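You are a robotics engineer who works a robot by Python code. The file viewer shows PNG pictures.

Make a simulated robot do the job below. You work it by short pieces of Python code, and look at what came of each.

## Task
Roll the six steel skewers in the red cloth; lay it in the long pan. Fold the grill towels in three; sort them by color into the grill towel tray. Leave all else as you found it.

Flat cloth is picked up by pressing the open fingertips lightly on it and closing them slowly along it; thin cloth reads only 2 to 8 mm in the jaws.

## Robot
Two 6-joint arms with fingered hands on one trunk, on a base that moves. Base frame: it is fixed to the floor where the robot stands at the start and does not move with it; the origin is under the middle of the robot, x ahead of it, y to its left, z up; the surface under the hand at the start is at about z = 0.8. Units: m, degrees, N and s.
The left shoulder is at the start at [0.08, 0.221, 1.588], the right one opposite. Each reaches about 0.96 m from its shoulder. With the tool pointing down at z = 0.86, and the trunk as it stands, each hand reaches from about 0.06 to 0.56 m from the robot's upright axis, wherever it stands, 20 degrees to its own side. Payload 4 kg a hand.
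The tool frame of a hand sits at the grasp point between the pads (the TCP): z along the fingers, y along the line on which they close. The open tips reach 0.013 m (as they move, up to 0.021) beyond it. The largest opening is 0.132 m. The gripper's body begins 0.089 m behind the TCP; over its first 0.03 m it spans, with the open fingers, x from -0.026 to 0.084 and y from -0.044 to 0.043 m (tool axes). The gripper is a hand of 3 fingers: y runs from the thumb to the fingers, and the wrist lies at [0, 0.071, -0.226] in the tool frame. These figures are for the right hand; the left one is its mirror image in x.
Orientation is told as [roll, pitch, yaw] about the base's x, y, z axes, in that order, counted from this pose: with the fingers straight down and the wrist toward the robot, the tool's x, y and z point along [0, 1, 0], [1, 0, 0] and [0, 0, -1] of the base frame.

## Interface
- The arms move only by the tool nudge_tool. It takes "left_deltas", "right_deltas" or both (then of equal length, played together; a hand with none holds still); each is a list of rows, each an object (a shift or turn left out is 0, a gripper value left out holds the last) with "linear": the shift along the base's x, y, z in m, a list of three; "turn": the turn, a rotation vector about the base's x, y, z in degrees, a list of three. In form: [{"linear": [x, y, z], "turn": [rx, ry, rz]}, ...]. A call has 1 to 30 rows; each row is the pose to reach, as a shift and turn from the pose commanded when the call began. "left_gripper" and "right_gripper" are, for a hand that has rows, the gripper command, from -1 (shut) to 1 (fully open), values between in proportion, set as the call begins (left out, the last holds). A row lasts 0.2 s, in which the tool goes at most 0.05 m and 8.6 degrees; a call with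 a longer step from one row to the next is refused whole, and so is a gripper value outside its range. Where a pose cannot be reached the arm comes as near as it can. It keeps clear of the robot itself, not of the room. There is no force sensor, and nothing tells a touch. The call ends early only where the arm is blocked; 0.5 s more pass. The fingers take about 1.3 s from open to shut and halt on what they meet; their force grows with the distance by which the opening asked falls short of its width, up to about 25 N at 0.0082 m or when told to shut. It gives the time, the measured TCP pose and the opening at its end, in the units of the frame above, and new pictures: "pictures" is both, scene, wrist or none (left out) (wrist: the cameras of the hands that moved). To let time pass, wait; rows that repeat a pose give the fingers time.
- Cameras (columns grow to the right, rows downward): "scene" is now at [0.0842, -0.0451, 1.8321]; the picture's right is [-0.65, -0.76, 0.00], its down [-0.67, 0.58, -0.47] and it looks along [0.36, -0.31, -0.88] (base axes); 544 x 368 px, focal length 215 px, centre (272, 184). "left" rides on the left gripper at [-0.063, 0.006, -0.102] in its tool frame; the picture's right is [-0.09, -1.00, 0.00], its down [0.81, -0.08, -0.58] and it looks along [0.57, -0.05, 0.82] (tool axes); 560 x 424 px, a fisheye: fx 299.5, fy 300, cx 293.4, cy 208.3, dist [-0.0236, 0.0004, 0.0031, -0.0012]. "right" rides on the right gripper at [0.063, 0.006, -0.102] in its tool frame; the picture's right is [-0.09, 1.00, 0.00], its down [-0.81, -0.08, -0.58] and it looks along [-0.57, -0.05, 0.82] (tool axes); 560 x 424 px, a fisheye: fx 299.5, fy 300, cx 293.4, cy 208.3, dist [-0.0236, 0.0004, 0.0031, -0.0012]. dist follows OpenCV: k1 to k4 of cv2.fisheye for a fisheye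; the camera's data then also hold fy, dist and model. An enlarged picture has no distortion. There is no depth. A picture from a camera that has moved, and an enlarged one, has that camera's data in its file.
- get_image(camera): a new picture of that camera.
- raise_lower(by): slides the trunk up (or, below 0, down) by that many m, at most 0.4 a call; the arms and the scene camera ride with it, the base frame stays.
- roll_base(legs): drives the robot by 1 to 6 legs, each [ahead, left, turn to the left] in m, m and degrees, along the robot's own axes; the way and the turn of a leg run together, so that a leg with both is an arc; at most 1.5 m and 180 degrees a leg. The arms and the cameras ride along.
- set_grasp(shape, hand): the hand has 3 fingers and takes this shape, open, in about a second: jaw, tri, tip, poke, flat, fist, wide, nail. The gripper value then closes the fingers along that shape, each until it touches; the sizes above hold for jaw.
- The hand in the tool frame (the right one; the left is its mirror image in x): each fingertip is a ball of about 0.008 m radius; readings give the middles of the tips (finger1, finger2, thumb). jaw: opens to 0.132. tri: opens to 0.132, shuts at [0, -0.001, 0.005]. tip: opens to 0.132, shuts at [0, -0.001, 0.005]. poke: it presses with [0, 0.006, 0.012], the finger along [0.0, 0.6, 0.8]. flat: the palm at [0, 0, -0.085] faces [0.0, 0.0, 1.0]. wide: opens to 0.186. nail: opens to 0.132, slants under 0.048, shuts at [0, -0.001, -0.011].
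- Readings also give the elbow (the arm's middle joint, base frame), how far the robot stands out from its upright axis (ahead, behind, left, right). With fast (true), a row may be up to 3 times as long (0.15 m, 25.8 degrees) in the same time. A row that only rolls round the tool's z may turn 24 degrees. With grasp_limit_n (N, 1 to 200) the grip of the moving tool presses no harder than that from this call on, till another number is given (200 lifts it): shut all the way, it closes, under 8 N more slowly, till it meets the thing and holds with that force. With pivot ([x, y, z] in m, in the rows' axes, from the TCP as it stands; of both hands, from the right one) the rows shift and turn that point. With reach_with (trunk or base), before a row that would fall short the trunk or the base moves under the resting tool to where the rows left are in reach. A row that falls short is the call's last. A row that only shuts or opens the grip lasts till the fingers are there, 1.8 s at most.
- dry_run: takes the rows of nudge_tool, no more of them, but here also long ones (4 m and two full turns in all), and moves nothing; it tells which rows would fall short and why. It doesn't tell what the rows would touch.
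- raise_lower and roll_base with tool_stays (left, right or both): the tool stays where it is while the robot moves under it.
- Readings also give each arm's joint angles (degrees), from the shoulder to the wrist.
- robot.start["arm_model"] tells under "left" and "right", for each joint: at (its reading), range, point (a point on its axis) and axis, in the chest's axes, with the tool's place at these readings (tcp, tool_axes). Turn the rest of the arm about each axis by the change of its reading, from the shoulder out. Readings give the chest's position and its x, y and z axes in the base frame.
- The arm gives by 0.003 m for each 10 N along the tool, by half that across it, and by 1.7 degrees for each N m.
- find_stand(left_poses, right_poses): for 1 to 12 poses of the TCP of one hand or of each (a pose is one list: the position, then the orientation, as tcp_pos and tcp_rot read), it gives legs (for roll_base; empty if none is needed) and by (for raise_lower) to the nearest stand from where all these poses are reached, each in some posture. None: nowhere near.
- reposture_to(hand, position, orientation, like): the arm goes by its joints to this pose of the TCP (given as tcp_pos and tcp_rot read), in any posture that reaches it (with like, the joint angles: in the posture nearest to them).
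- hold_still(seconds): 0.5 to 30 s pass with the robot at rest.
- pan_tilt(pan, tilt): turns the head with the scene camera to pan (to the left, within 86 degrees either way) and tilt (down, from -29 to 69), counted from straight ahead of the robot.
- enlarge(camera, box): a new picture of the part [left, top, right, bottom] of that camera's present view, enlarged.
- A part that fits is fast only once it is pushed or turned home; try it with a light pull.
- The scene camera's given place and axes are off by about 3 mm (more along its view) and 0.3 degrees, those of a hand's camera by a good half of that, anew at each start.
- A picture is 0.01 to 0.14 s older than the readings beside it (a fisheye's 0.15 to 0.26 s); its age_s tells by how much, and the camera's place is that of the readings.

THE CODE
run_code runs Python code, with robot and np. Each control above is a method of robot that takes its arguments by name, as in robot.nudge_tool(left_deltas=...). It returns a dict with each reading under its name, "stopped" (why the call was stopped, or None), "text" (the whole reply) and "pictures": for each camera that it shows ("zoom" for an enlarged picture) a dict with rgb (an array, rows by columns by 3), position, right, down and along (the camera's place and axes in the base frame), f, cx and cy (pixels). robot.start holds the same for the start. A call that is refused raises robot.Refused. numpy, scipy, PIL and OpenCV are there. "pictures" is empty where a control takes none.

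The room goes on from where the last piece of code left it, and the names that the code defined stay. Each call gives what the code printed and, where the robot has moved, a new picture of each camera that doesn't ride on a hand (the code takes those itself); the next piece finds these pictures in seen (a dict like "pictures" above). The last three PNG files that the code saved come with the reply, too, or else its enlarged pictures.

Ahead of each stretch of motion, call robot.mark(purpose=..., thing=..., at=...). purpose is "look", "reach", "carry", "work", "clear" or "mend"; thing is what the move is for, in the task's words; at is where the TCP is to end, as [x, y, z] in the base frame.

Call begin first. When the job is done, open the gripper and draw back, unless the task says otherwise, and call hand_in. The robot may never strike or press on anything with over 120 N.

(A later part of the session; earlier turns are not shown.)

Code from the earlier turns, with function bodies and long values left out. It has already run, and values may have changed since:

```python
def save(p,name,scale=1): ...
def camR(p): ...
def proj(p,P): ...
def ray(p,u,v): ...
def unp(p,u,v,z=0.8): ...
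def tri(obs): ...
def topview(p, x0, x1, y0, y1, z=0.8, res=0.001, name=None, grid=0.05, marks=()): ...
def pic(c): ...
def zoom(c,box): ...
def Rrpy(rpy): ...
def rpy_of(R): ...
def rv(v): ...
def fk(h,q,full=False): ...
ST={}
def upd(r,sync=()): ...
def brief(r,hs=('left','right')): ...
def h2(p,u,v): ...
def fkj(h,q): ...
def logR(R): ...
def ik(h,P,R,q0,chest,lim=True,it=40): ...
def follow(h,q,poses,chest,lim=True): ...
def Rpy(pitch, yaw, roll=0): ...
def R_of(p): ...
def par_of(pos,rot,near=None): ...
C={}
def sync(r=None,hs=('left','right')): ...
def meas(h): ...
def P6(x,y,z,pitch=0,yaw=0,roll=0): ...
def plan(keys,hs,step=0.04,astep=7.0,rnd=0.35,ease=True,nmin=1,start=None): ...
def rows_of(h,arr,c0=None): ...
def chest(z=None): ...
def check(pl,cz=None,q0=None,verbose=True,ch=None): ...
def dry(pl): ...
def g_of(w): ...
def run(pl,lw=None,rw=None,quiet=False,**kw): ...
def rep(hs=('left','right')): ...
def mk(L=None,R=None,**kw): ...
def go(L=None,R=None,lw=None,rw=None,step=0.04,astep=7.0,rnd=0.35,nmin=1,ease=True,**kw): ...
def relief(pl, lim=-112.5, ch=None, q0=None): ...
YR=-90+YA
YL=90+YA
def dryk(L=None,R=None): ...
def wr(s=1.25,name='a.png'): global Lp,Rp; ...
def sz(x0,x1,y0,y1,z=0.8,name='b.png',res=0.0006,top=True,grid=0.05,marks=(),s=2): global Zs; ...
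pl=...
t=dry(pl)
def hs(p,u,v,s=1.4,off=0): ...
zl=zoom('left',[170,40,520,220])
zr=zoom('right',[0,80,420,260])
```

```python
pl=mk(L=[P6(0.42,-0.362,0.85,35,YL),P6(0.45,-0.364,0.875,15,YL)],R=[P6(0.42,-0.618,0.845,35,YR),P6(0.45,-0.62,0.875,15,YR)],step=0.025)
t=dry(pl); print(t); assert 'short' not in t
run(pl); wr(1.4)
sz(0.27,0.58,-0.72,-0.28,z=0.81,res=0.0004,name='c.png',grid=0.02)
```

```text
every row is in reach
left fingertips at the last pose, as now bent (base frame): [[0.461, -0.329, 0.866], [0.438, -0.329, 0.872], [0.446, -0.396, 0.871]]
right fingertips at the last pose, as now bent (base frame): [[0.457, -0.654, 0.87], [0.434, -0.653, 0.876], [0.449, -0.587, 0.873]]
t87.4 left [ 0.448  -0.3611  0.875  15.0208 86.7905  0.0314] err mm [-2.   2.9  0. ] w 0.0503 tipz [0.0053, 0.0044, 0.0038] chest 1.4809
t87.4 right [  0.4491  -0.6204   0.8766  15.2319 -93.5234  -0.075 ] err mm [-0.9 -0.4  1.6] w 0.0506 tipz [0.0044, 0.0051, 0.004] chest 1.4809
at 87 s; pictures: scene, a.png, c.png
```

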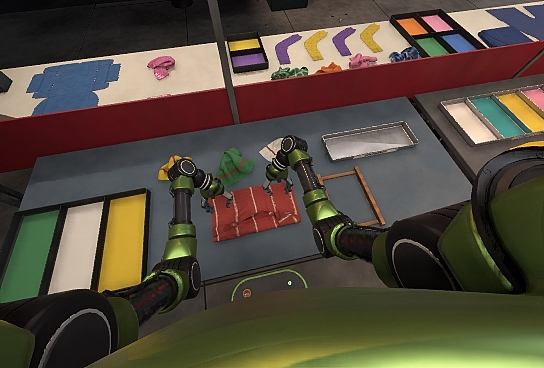

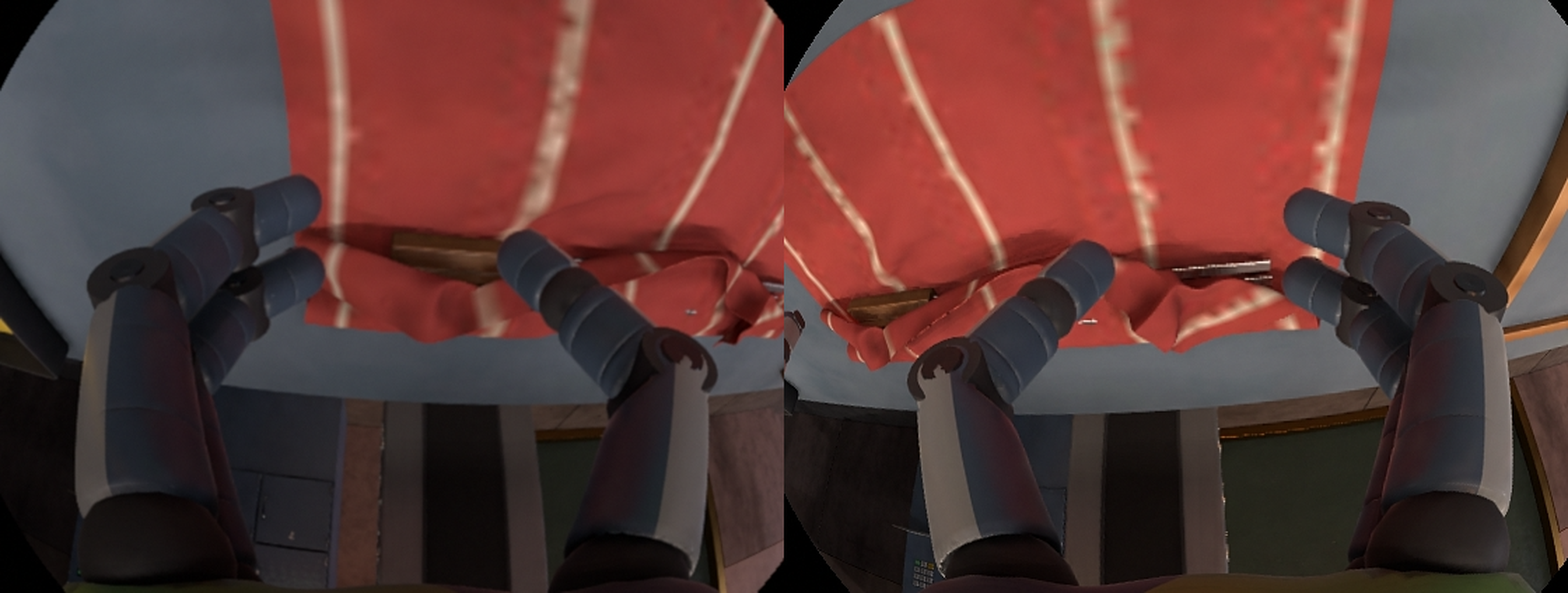

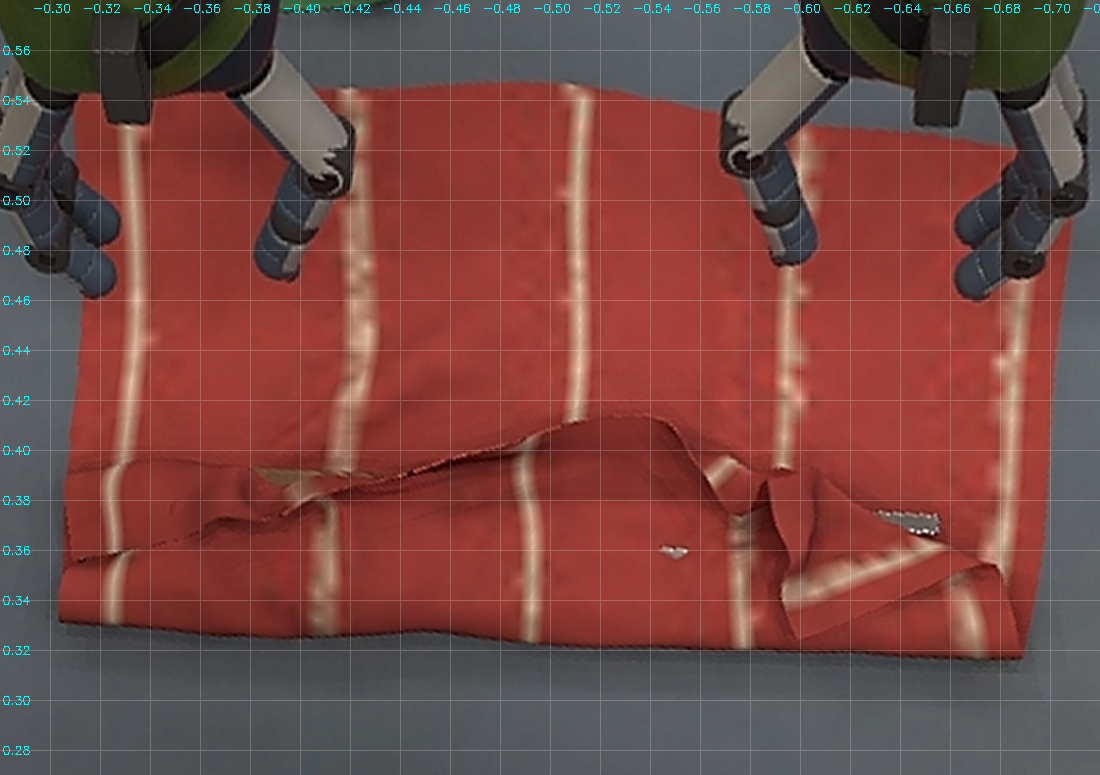

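```python
zl=zoom('left',[190,110,470,290]); save(zl,'a.png',2)
zr=zoom('right',[130,110,410,290]); save(zr,'b.png',2)
Zs=sz(0.30,0.44,-0.71,-0.29,z=0.81,top=False,name='c.png',s=2.6)
```

```text
at 87 s; pictures: a.png, b.png, c.png
```

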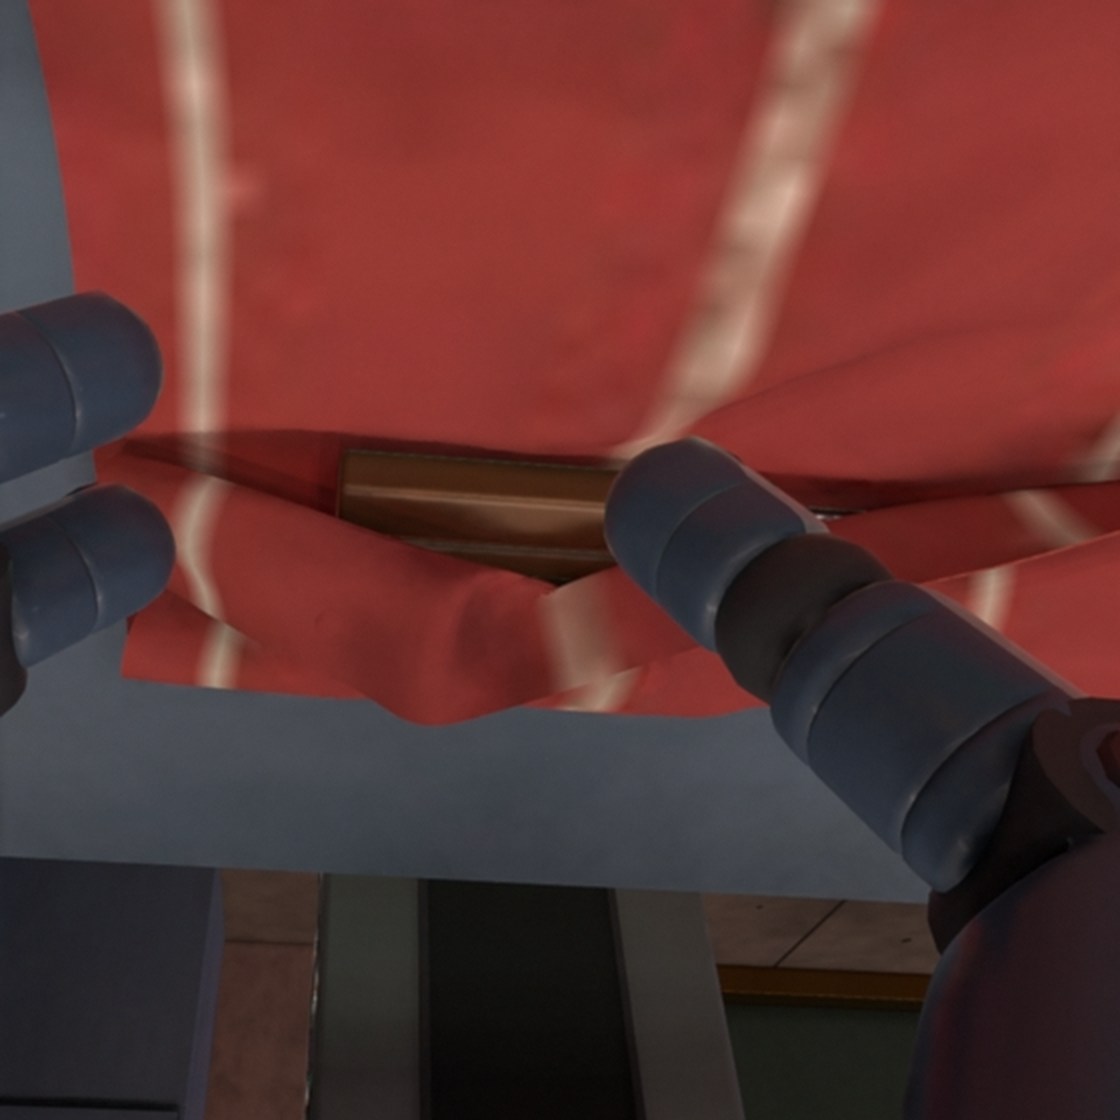

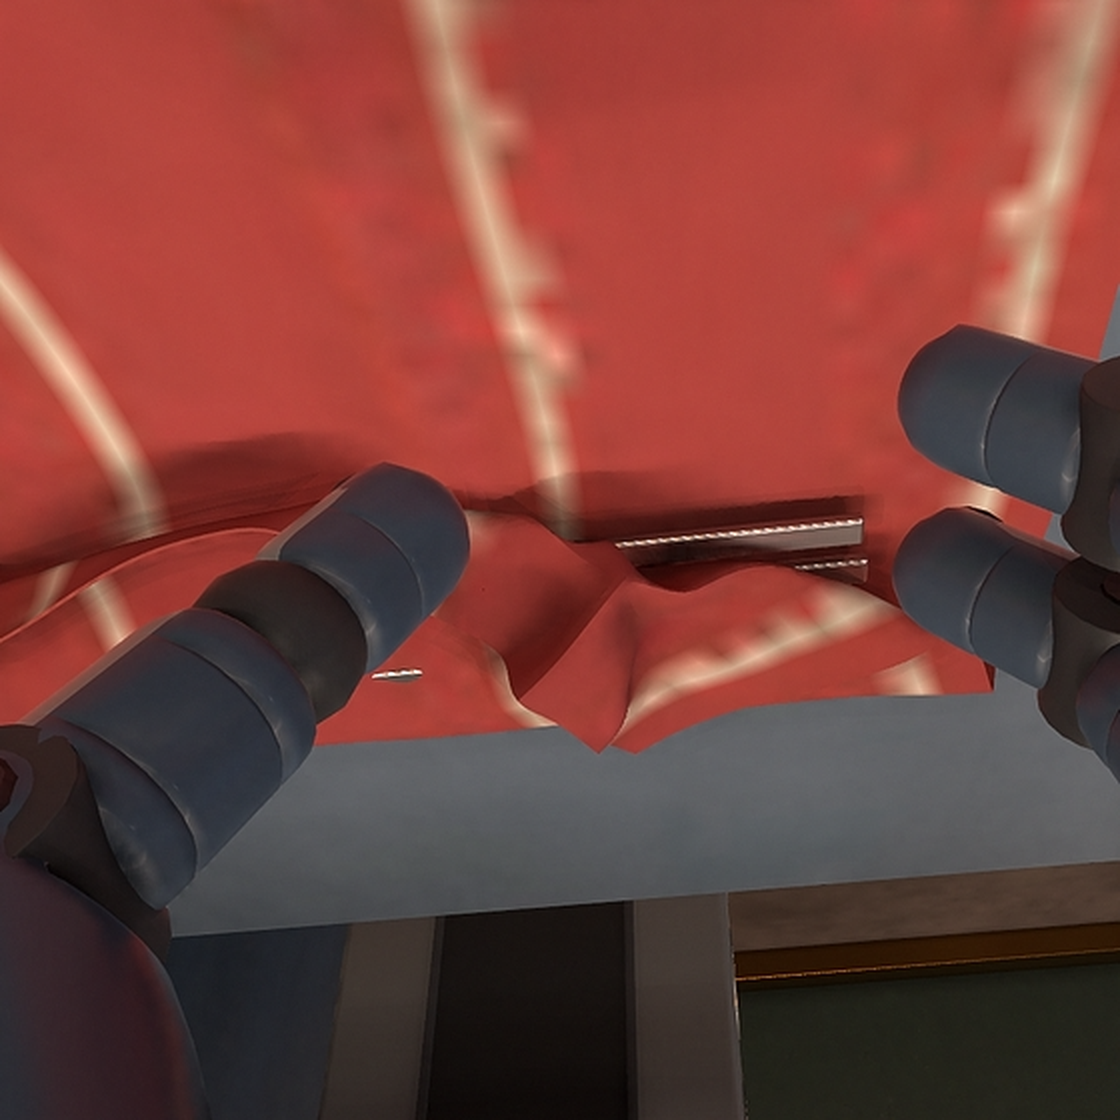

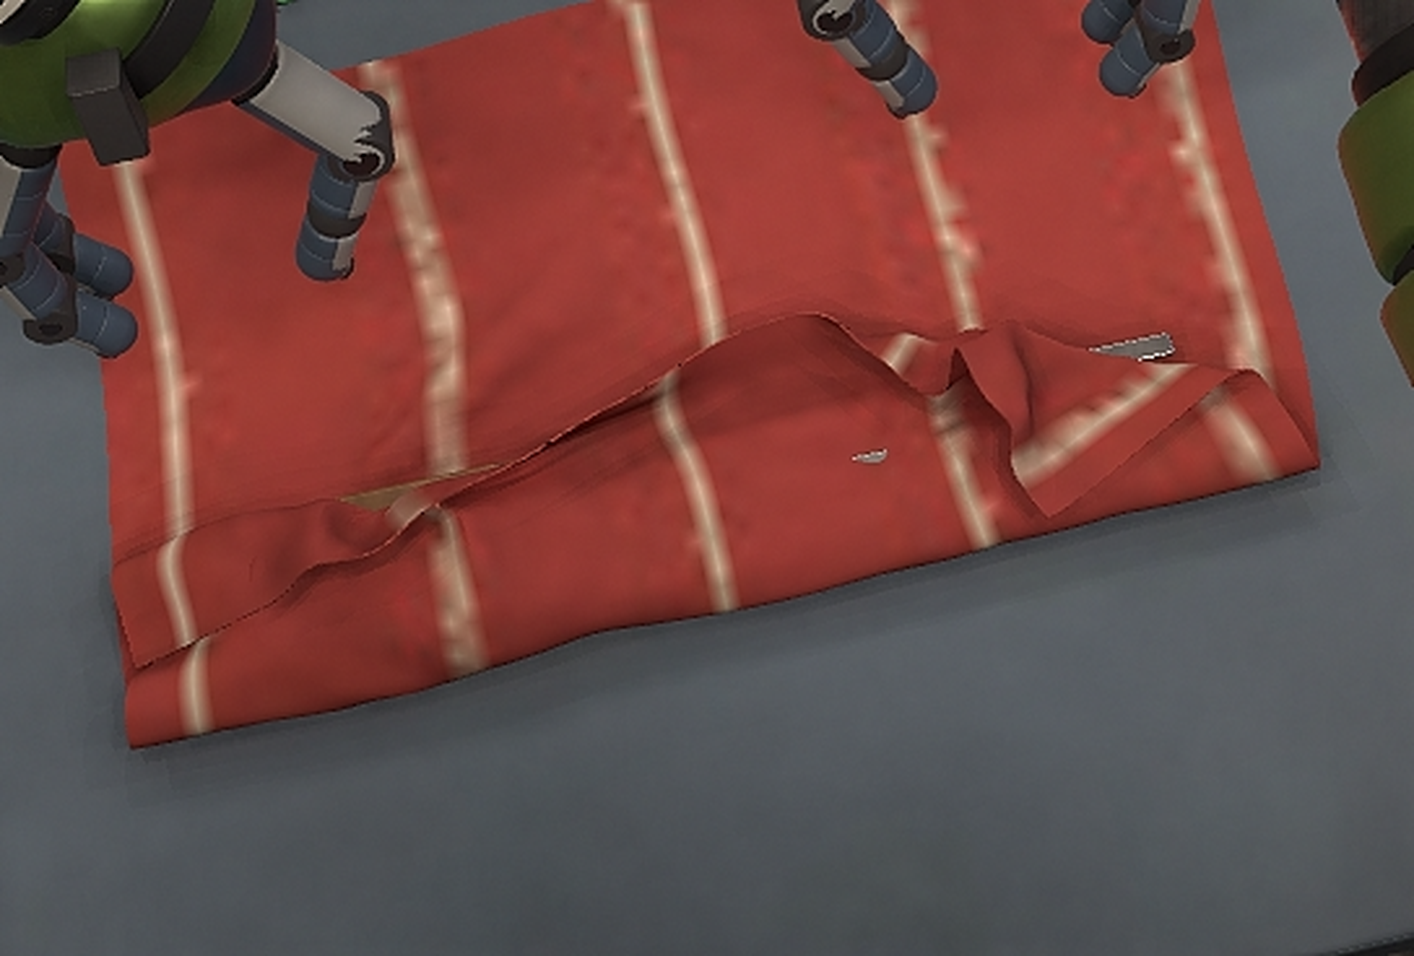

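```python
def o(p,u,v,s): return (p,(u+0.5)/s-0.5,(v+0.5)/s-0.5)
for nm,a,b in [('corner R',o(Zs,1046,517,2.6),o(zr,636,753,2)),('poke',o(Zs,870,456,2.6),o(zr,398,675,2)),('blade tip',o(Zs,1171,345,2.6),o(zr,862,531,2)),
  ('stripe1 end',o(Zs,186,644,2.6),o(zl,215,620,2)),('stripe2 end',o(Zs,437,505,2.6),o(zl,590,680,2)),('hump',o(Zs,310,566,2.6),o(zl,432,724,2)),
  ('stripe3 end',o(Zs,672,372,2.6),o(zl,992,570,2)),('stripe3 end',o(Zs,672,372,2.6),o(zr,95,582,2)),('fold R',o(Zs,1319,468,2.6),o(zr,993,690,2)),('fold L',o(Zs,130,747,2.6),o(zl,121,677,2)),('stripe5 end',o(Zs,1018,480,2.6),o(zr,630,708,2))]:
    print(nm,tri([a,b]))
print(unp(*o(zl,343,450,2),0.801),unp(*o(zl,345,485,2),0.811),unp(*o(zl,400,540,2),0.811))
```

```text
corner R (array([ 0.3205, -0.5953,  0.8257]), [1.1382333811879801, 1.9673257021063149])
poke (array([ 0.3566, -0.5478,  0.8209]), [0.6380123340268324, 1.2460633545938018])
blade tip (array([ 0.3698, -0.6535,  0.8087]), [1.9873241613218975, 4.178967899865021])
stripe1 end (array([ 0.3567, -0.3257,  0.8182]), [1.4110675153258354, 2.558957618722067])
stripe2 end (array([ 0.3702, -0.4075,  0.8401]), [6.8723274403596815, 13.975682172533556])
hump (array([ 0.3611, -0.3717,  0.8464]), [0.4026178980152265, 0.7912115179374124])
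stripe3 end (array([ 0.3936, -0.486 ,  0.8272]), [10.992679765270887, 27.81319432024095])
stripe3 end (array([ 0.3991, -0.4968,  0.8203]), [4.461236390930582, 11.075708557892092])
fold R (array([ 0.3142, -0.6844,  0.8161]), [2.7619245537662898, 5.015290517372845])
fold L (array([ 0.3308, -0.3021,  0.8158]), [3.3726555697660636, 5.611442009072996])
stripe5 end (array([ 0.3351, -0.5935,  0.8219]), [2.389911913144154, 4.248929063142202])
[ 0.3921 -0.3518  0.801 ] [ 0.3919 -0.3526  0.811 ] [ 0.3765 -0.3642  0.811 ]
at 87 s; pictures: none, as the robot has not moved
```

```python
sync()
robot.mark(purpose='work',thing='red cloth',at=[0.44,-0.65,0.82])
pl=mk(L=[P6(0.37,-0.378,0.89,0,YL),P6(0.325,-0.378,0.87,-10,YL),P6(0.33,-0.378,0.846,-10,YL),P6(0.368,-0.376,0.845,-8,YL),P6(0.40,-0.366,0.829,0,YL),P6(0.42,-0.358,0.821,0,YL),P6(0.45,-0.352,0.821,0,YL),P6(0.47,-0.355,0.86,5,YL)],
      R=[P6(0.36,-0.605,0.885,0,YR),P6(0.298,-0.596,0.86,-10,YR),P6(0.303,-0.598,0.834,-10,YR),P6(0.355,-0.615,0.833,-8,YR),P6(0.392,-0.632,0.825,0,YR),P6(0.415,-0.642,0.820,0,YR),P6(0.445,-0.652,0.820,0,YR),P6(0.46,-0.64,0.86,5,YR)],step=0.016,rnd=0.3)
t=dry(pl); print(t,len(pl['left'])); assert 'short' not in t
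run(pl,lw=0.028,rw=0.028); wr(1.4)
sz(0.27,0.58,-0.72,-0.28,z=0.81,res=0.0004,name='c.png',grid=0.02)
```

```text
every row is in reach
left fingertips at the last pose, as now bent (base frame): [[0.484, -0.323, 0.853], [0.46, -0.323, 0.855], [0.468, -0.39, 0.856]]
right fingertips at the last pose, as now bent (base frame): [[0.469, -0.674, 0.855], [0.445, -0.672, 0.857], [0.461, -0.606, 0.856]] 25
t93.0 left [ 0.4708 -0.3554  0.8584  4.9032 86.5875  0.0917] err mm [ 0.8 -0.4 -1.6] w 0.0257 tipz [0.005, 0.0056, 0.0042] chest 1.4814
t93.0 right [  0.4606  -0.6388   0.8613   4.9144 -93.1114  -0.1338] err mm [0.6 1.2 1.3] w 0.0263 tipz [0.0049, 0.0045, 0.0052] chest 1.4814
at 93 s; pictures: scene, a.png, c.png
```

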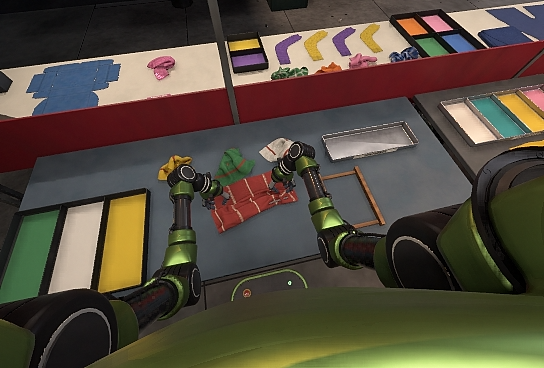

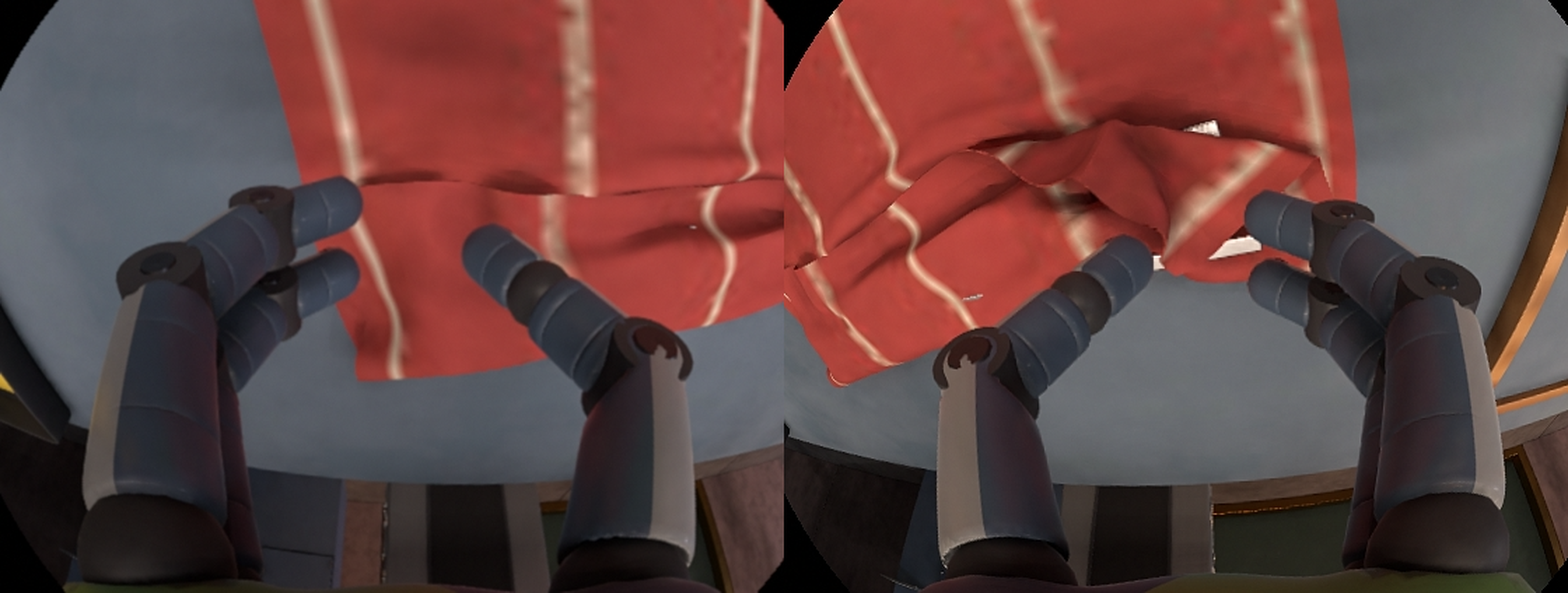

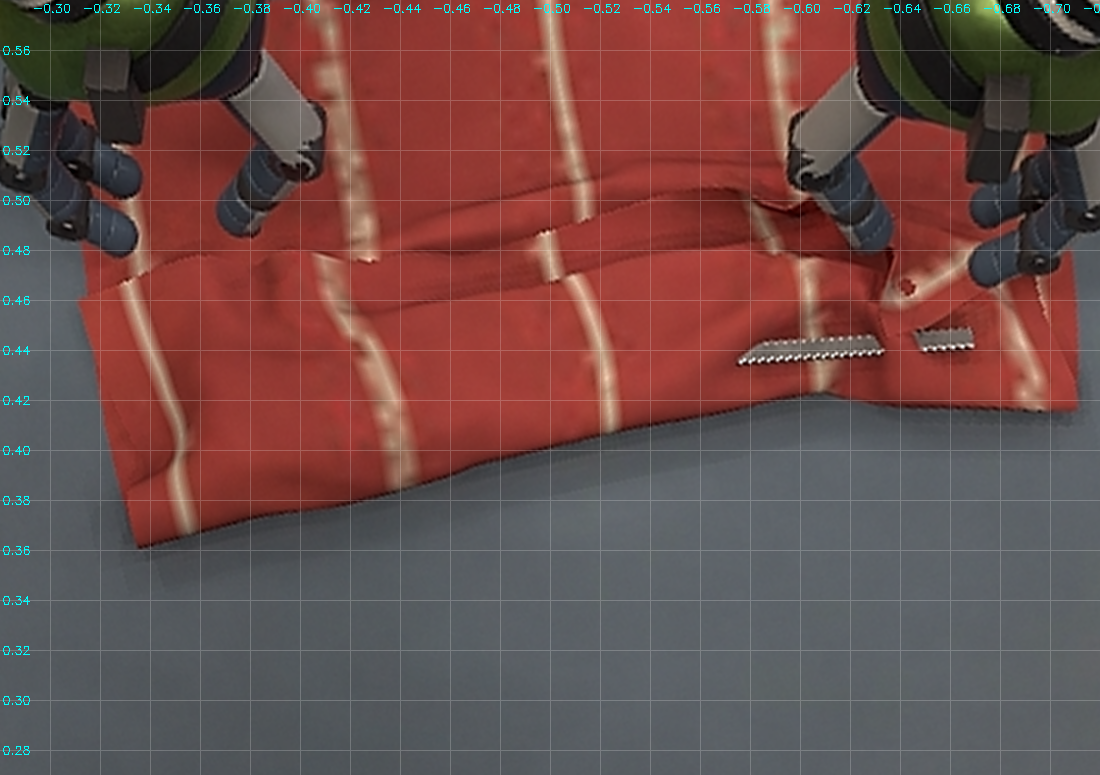

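```python
sz(0.3,0.85,-0.85,-0.22,z=0.803,res=0.0006,name='a.png')
zr=zoom('right',[130,40,430,260]); save(zr,'b.png',2)
zl=zoom('left',[180,40,560,300]); save(zl,'c.png',2)
```

```text
at 93 s; pictures: a.png, b.png, c.png
```

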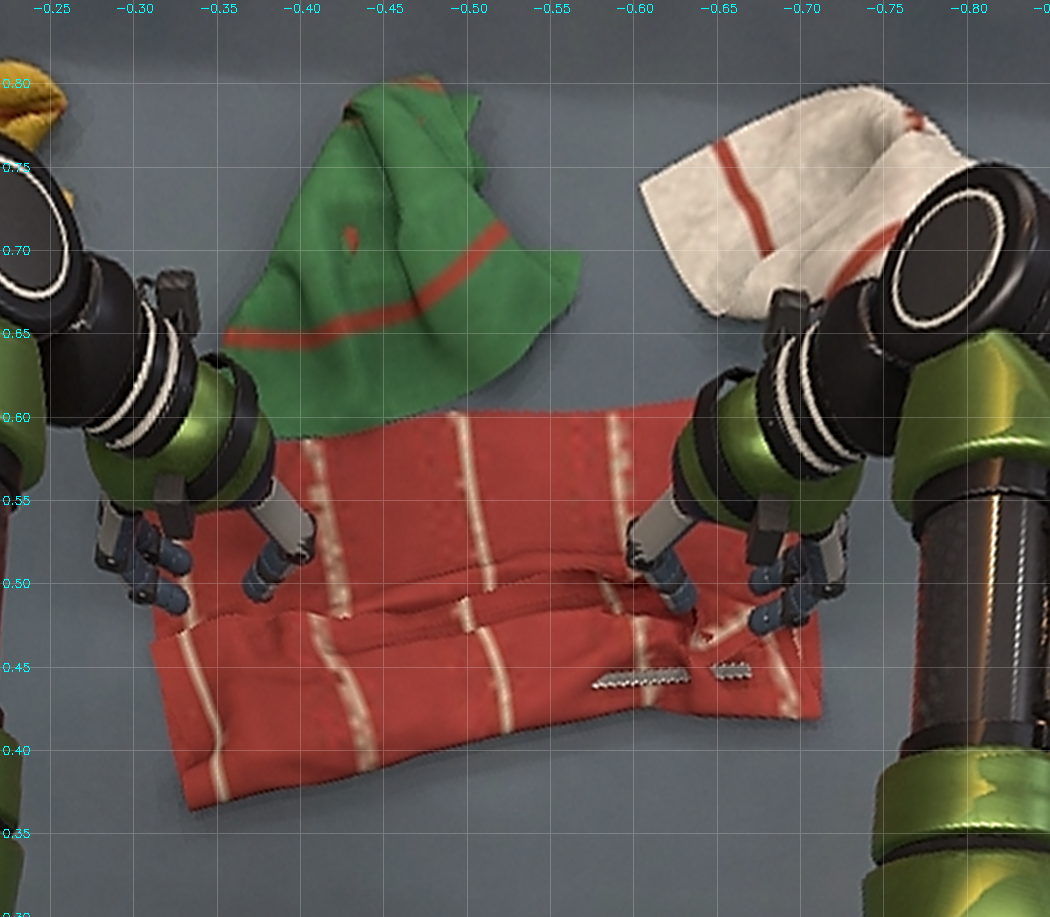

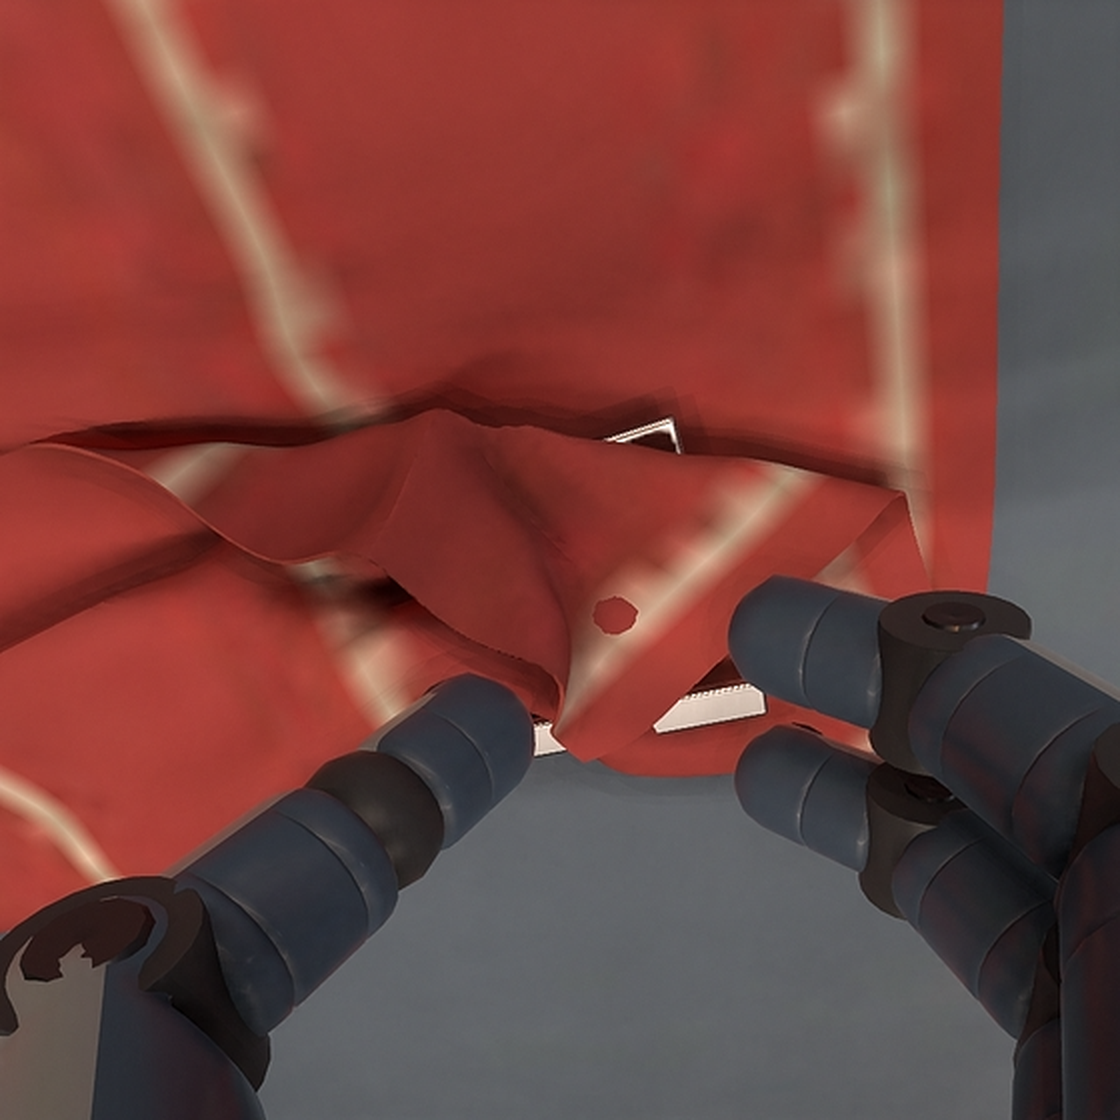

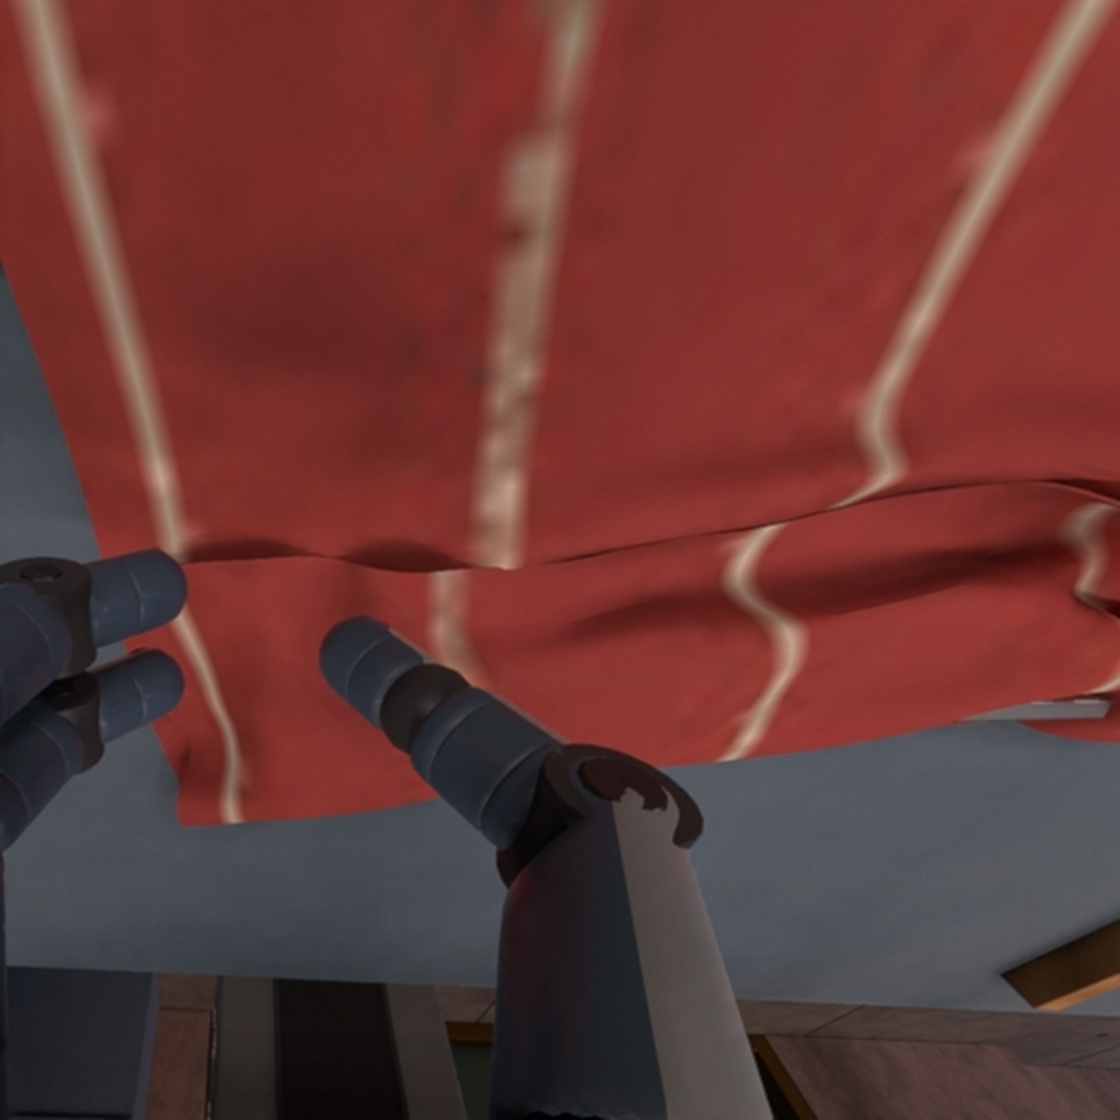

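```python
Zs=sz(0.40,0.54,-0.72,-0.50,z=0.81,top=False,name='a.png',s=2.4)
Zs2=sz(0.35,0.51,-0.52,-0.29,z=0.81,top=False,name='b.png',s=2.4)
zl2=zoom('left',[170,110,350,290]); save(zl2,'c.png',1.6)
```

```text
at 93 s; pictures: a.png, b.png, c.png
```

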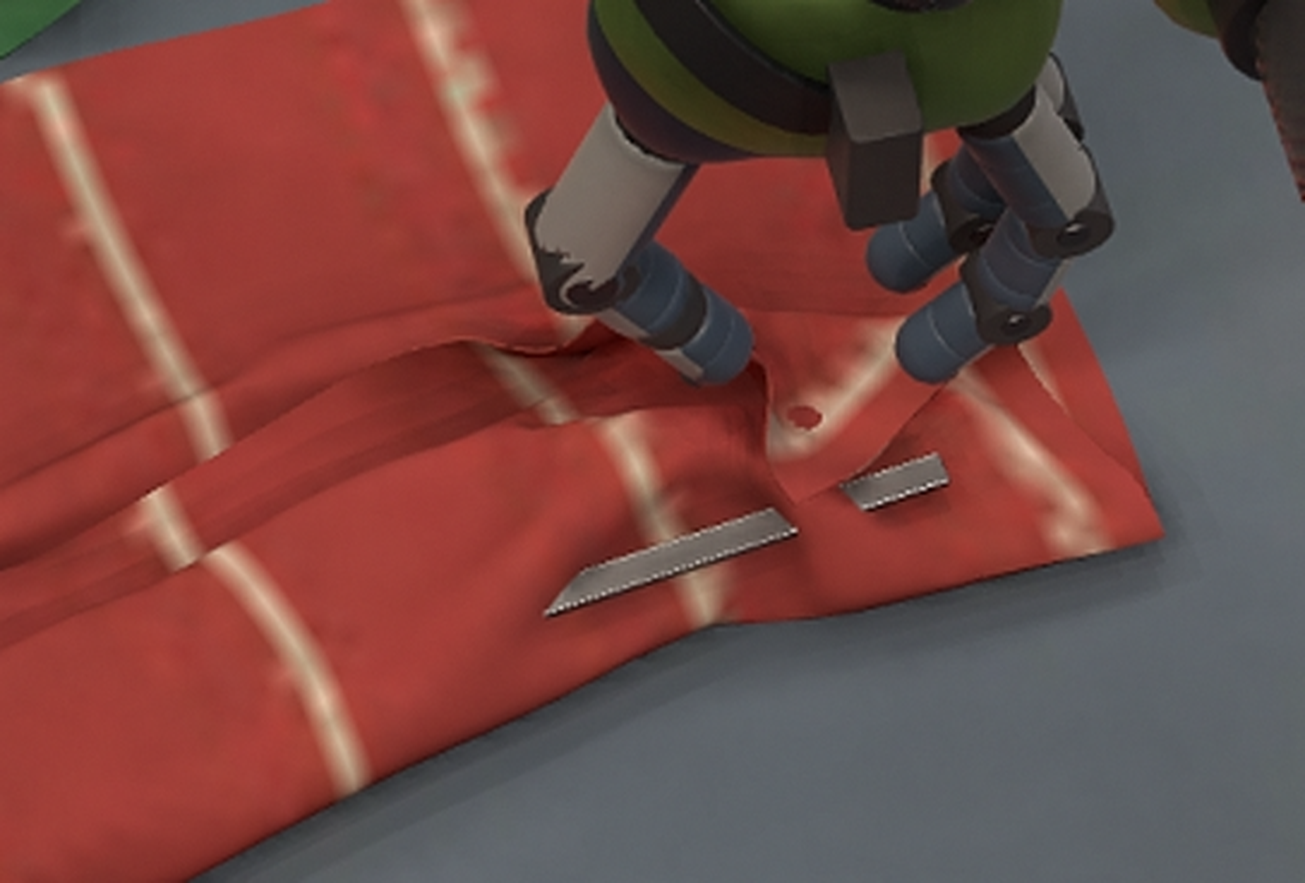

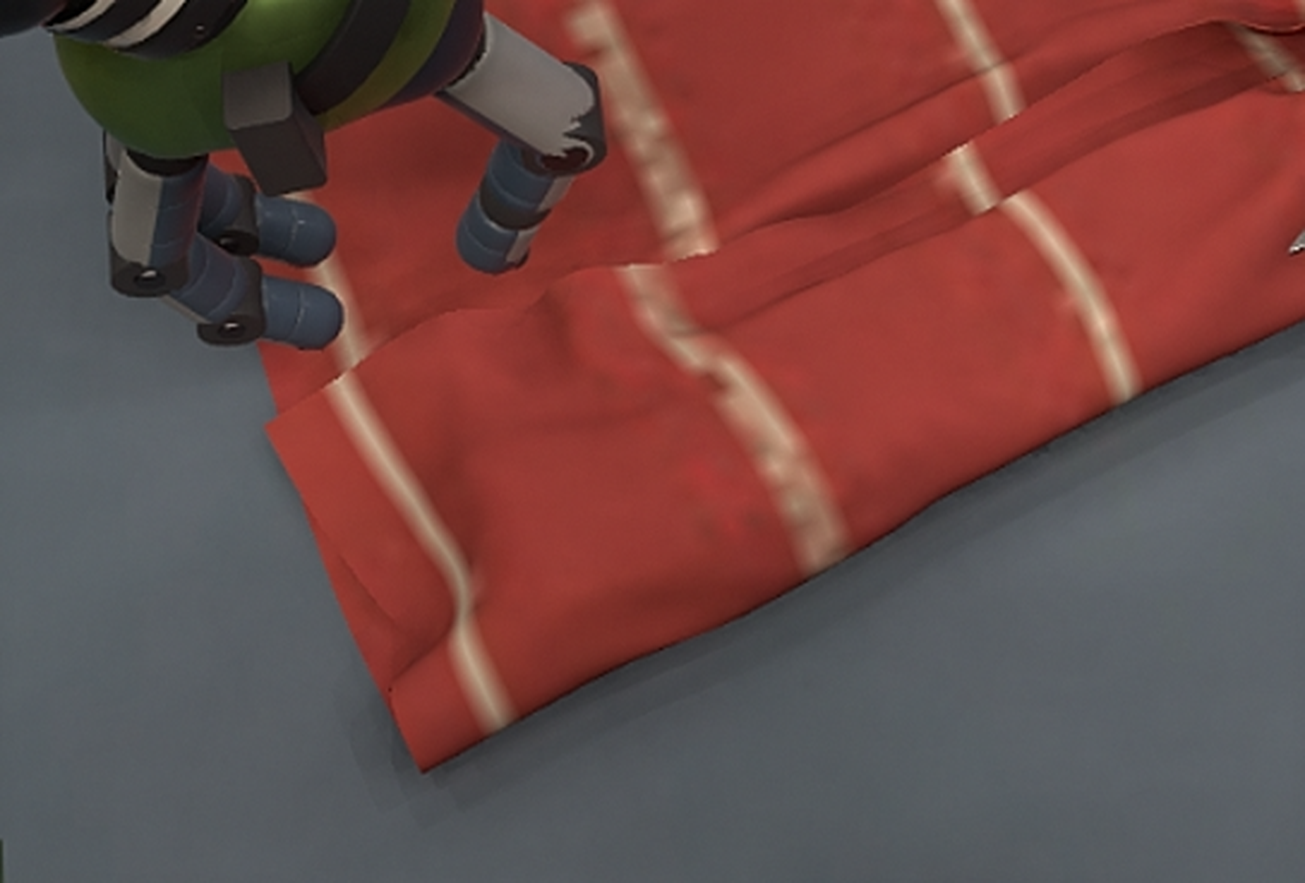

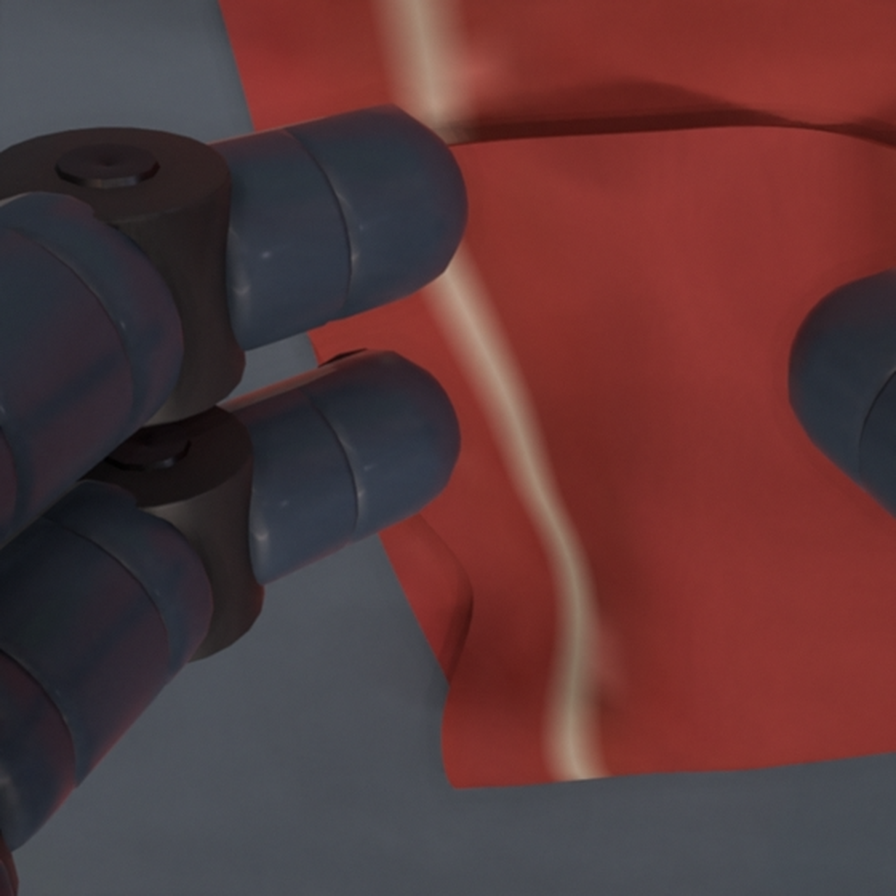

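```python
for nm,a,b in [('corner R',o(Zs,797,501,2.4),o(zr,587,762,2)),('spot',o(Zs,804,417,2.4),o(zr,615,615,2)),('stripe4 end',o(Zs,480,345,2.4),o(zr,163,481,2)),
  ('stripe5 end',o(Zs,772,455,2.4),o(zr,562,733,2)),('blade tip',o(Zs,946,483,2.4),o(zr,765,712,2)),('edge',o(Zs,762,368,2.4),o(zr,470,630,2)),('edge2',o(Zs,565,349,2.4),o(zr,290,562,2)),
  ('stripe3 end',o(Zs,157,489,2.4),o(zl,765,527,2)),('stripe2 end',o(Zs2,638,266,2.4),o(zl,449,571,2)),('stripe4 end L',o(Zs,480,345,2.4),o(zl,1098,505,2)),('fold L',o(Zs2,424,771,2.4),o(zl,183,826,2))]:
    print(nm,tri([a,b]))
```

```text
corner R (array([ 0.4014, -0.5295,  0.7839]), [151.58631193188685, 181.79150674262726])
spot (array([ 0.4332, -0.539 ,  0.7733]), [152.83139062421822, 199.1375580437677])
stripe4 end (array([ 0.4789, -0.4157,  0.6731]), [110.24222503993661, 141.76192706325486])
stripe5 end (array([ 0.4128, -0.5253,  0.7839]), [150.37272238312062, 187.01632256310438])
blade tip (array([ 0.4117, -0.5704,  0.8016]), [156.7443253130651, 212.07943154592326])
edge (array([ 0.4384, -0.5145,  0.7589]), [129.42661896480237, 165.82980900408432])
edge2 (array([ 0.4576, -0.4567,  0.719 ]), [127.39460421248492, 161.6052150701238])
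stripe3 end (array([ 0.4732, -0.3409,  0.9105]), [133.20373507395738, 350.2876795934233])
stripe2 end (array([ 0.4747, -0.4103,  0.8132]), [1.9331583422626688, 2.20472451615957])
stripe4 end L (array([ 0.483 , -0.3973,  0.8949]), [94.16025140032924, 310.93221469444944])
fold L (array([ 0.3594, -0.3333,  0.8142]), [6.011397353454398, 4.117941678863125])
at 93 s; pictures: none, as the robot has not moved
```

```python
Z1=sz(0.40,0.54,-0.72,-0.50,z=0.81,top=False,name='a.png',s=1)
for nm,a,b in [('corner R',o(Z1,797,501,2.4),o(zr,587,762,2)),('spot',o(Z1,804,417,2.4),o(zr,615,615,2)),('stripe4 end',o(Z1,480,345,2.4),o(zr,163,481,2)),
  ('stripe5 end',o(Z1,772,455,2.4),o(zr,562,733,2)),('blade tip',o(Z1,946,483,2.4),o(zr,765,712,2)),('edge',o(Z1,762,368,2.4),o(zr,470,630,2)),('edge2',o(Z1,565,349,2.4),o(zr,290,562,2)),
  ('stripe3 end',o(Z1,157,489,2.4),o(zl,765,527,2)),('stripe4 end L',o(Z1,480,345,2.4),o(zl,1098,505,2))]:
    print(nm,tri([a,b]))
```

```text
corner R (array([ 0.4363, -0.6312,  0.8327]), [0.1695144753551286, 0.2670723982531987])
spot (array([ 0.4594, -0.64  ,  0.8229]), [0.4200504026601568, 0.6712757734159676])
stripe4 end (array([ 0.4939, -0.5762,  0.826 ]), [1.155447347919132, 2.3426446866357016])
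stripe5 end (array([ 0.4464, -0.6286,  0.837 ]), [0.1696011054322095, 0.26131326929262116])
blade tip (array([ 0.4355, -0.6648,  0.8234]), [1.0681273587973241, 1.540943932788832])
edge (array([ 0.4677, -0.6257,  0.8414]), [12.69411499523406, 22.51696966592032])
edge2 (array([ 0.4829, -0.5936,  0.8356]), [2.5876623294995875, 4.985373474861265])
stripe3 end (array([ 0.4878, -0.4983,  0.8053]), [3.4496776423764595, 4.528033849811233])
stripe4 end L (array([ 0.4992, -0.5762,  0.811 ]), [4.353735212924856, 8.232653651364794])
at 93 s; pictures: a.png
```

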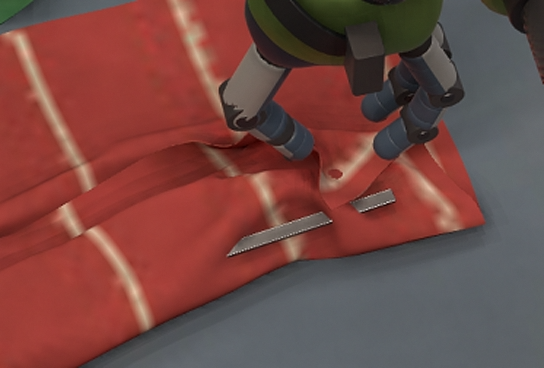

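```python
sync()
robot.mark(purpose='mend',thing='red cloth',at=[0.464,-0.621,0.838])
pl=mk(R=[P6(0.465,-0.622,0.862,0,-62),P6(0.464,-0.621,0.838,0,-58)],step=0.015)
t=dry(pl); print(t); assert 'short' not in t
run(pl,rw=0.04)
go(R=[C['right']],rw=0)
wr(1.4)
```

```text
every row is in reach
right fingertips at the last pose, as now bent (base frame): [[0.485, -0.635, 0.832], [0.464, -0.647, 0.832], [0.451, -0.603, 0.833]]
t95.3 right [  0.462   -0.6228   0.8377   0.2963 -58.1004   0.2867] err mm [-2.  -1.8 -0.3] w 0.0390 tipz [0.0048, 0.0049, 0.0052] chest 1.4814
t97.2 right [  0.4621  -0.6229   0.8378   0.2973 -57.9004   0.2857] err mm [-1.9 -1.9 -0.2] w 0.0000 tipz [0.0057, 0.0064, 0.0055] chest 1.4814
at 98 s; pictures: scene, a.png
```

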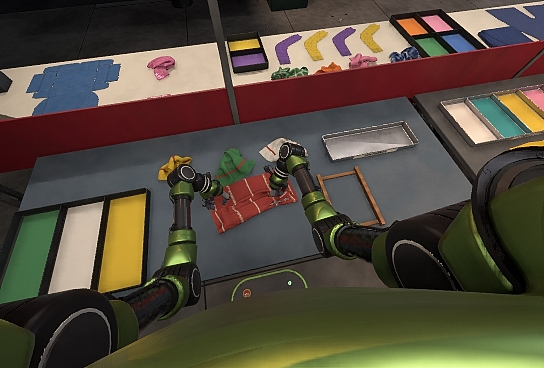

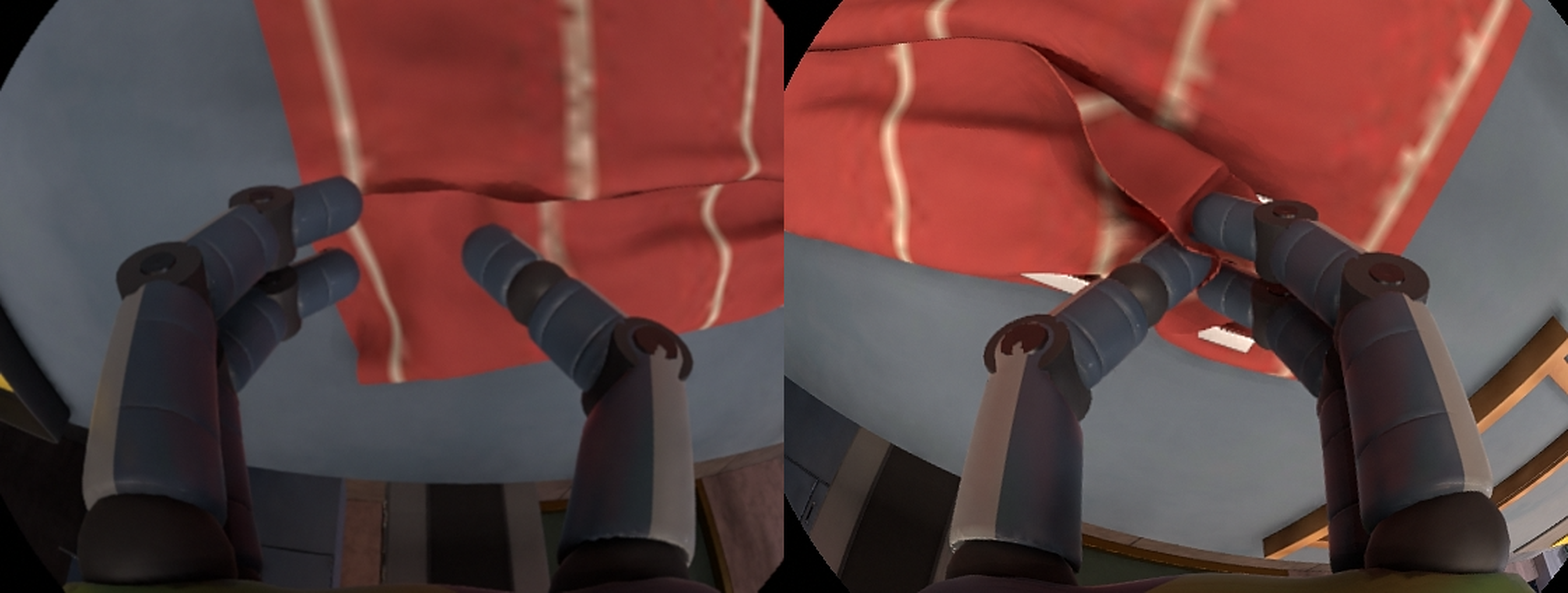

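```python
print(ST['right_fingertips'])
pl=mk(R=[P6(0.455,-0.63,0.87,0,-62),P6(0.44,-0.64,0.895,-5,-66)],step=0.015)
t=dry(pl); print(t); assert 'short' not in t
run(pl); wr(1.4)
sz(0.3,0.66,-0.76,-0.26,z=0.803,res=0.0005,name='b.png',grid=0.05)
```

```text
[[0.0124, 0.0071, 0.0057], [-0.0127, 0.0057, 0.0064], [-0.0006, -0.0042, 0.0055]]
every row is in reach
right fingertips at the last pose, as now bent (base frame): [[0.452, -0.64, 0.89], [0.43, -0.65, 0.887], [0.438, -0.639, 0.89]]
t100.3 right [  0.4388  -0.6412   0.8945  -4.7609 -65.9216   0.3727] err mm [-1.2 -1.2 -0.5] w 0.0000 tipz [0.0051, 0.0053, 0.0045] chest 1.4814
at 101 s; pictures: scene, a.png, b.png
```

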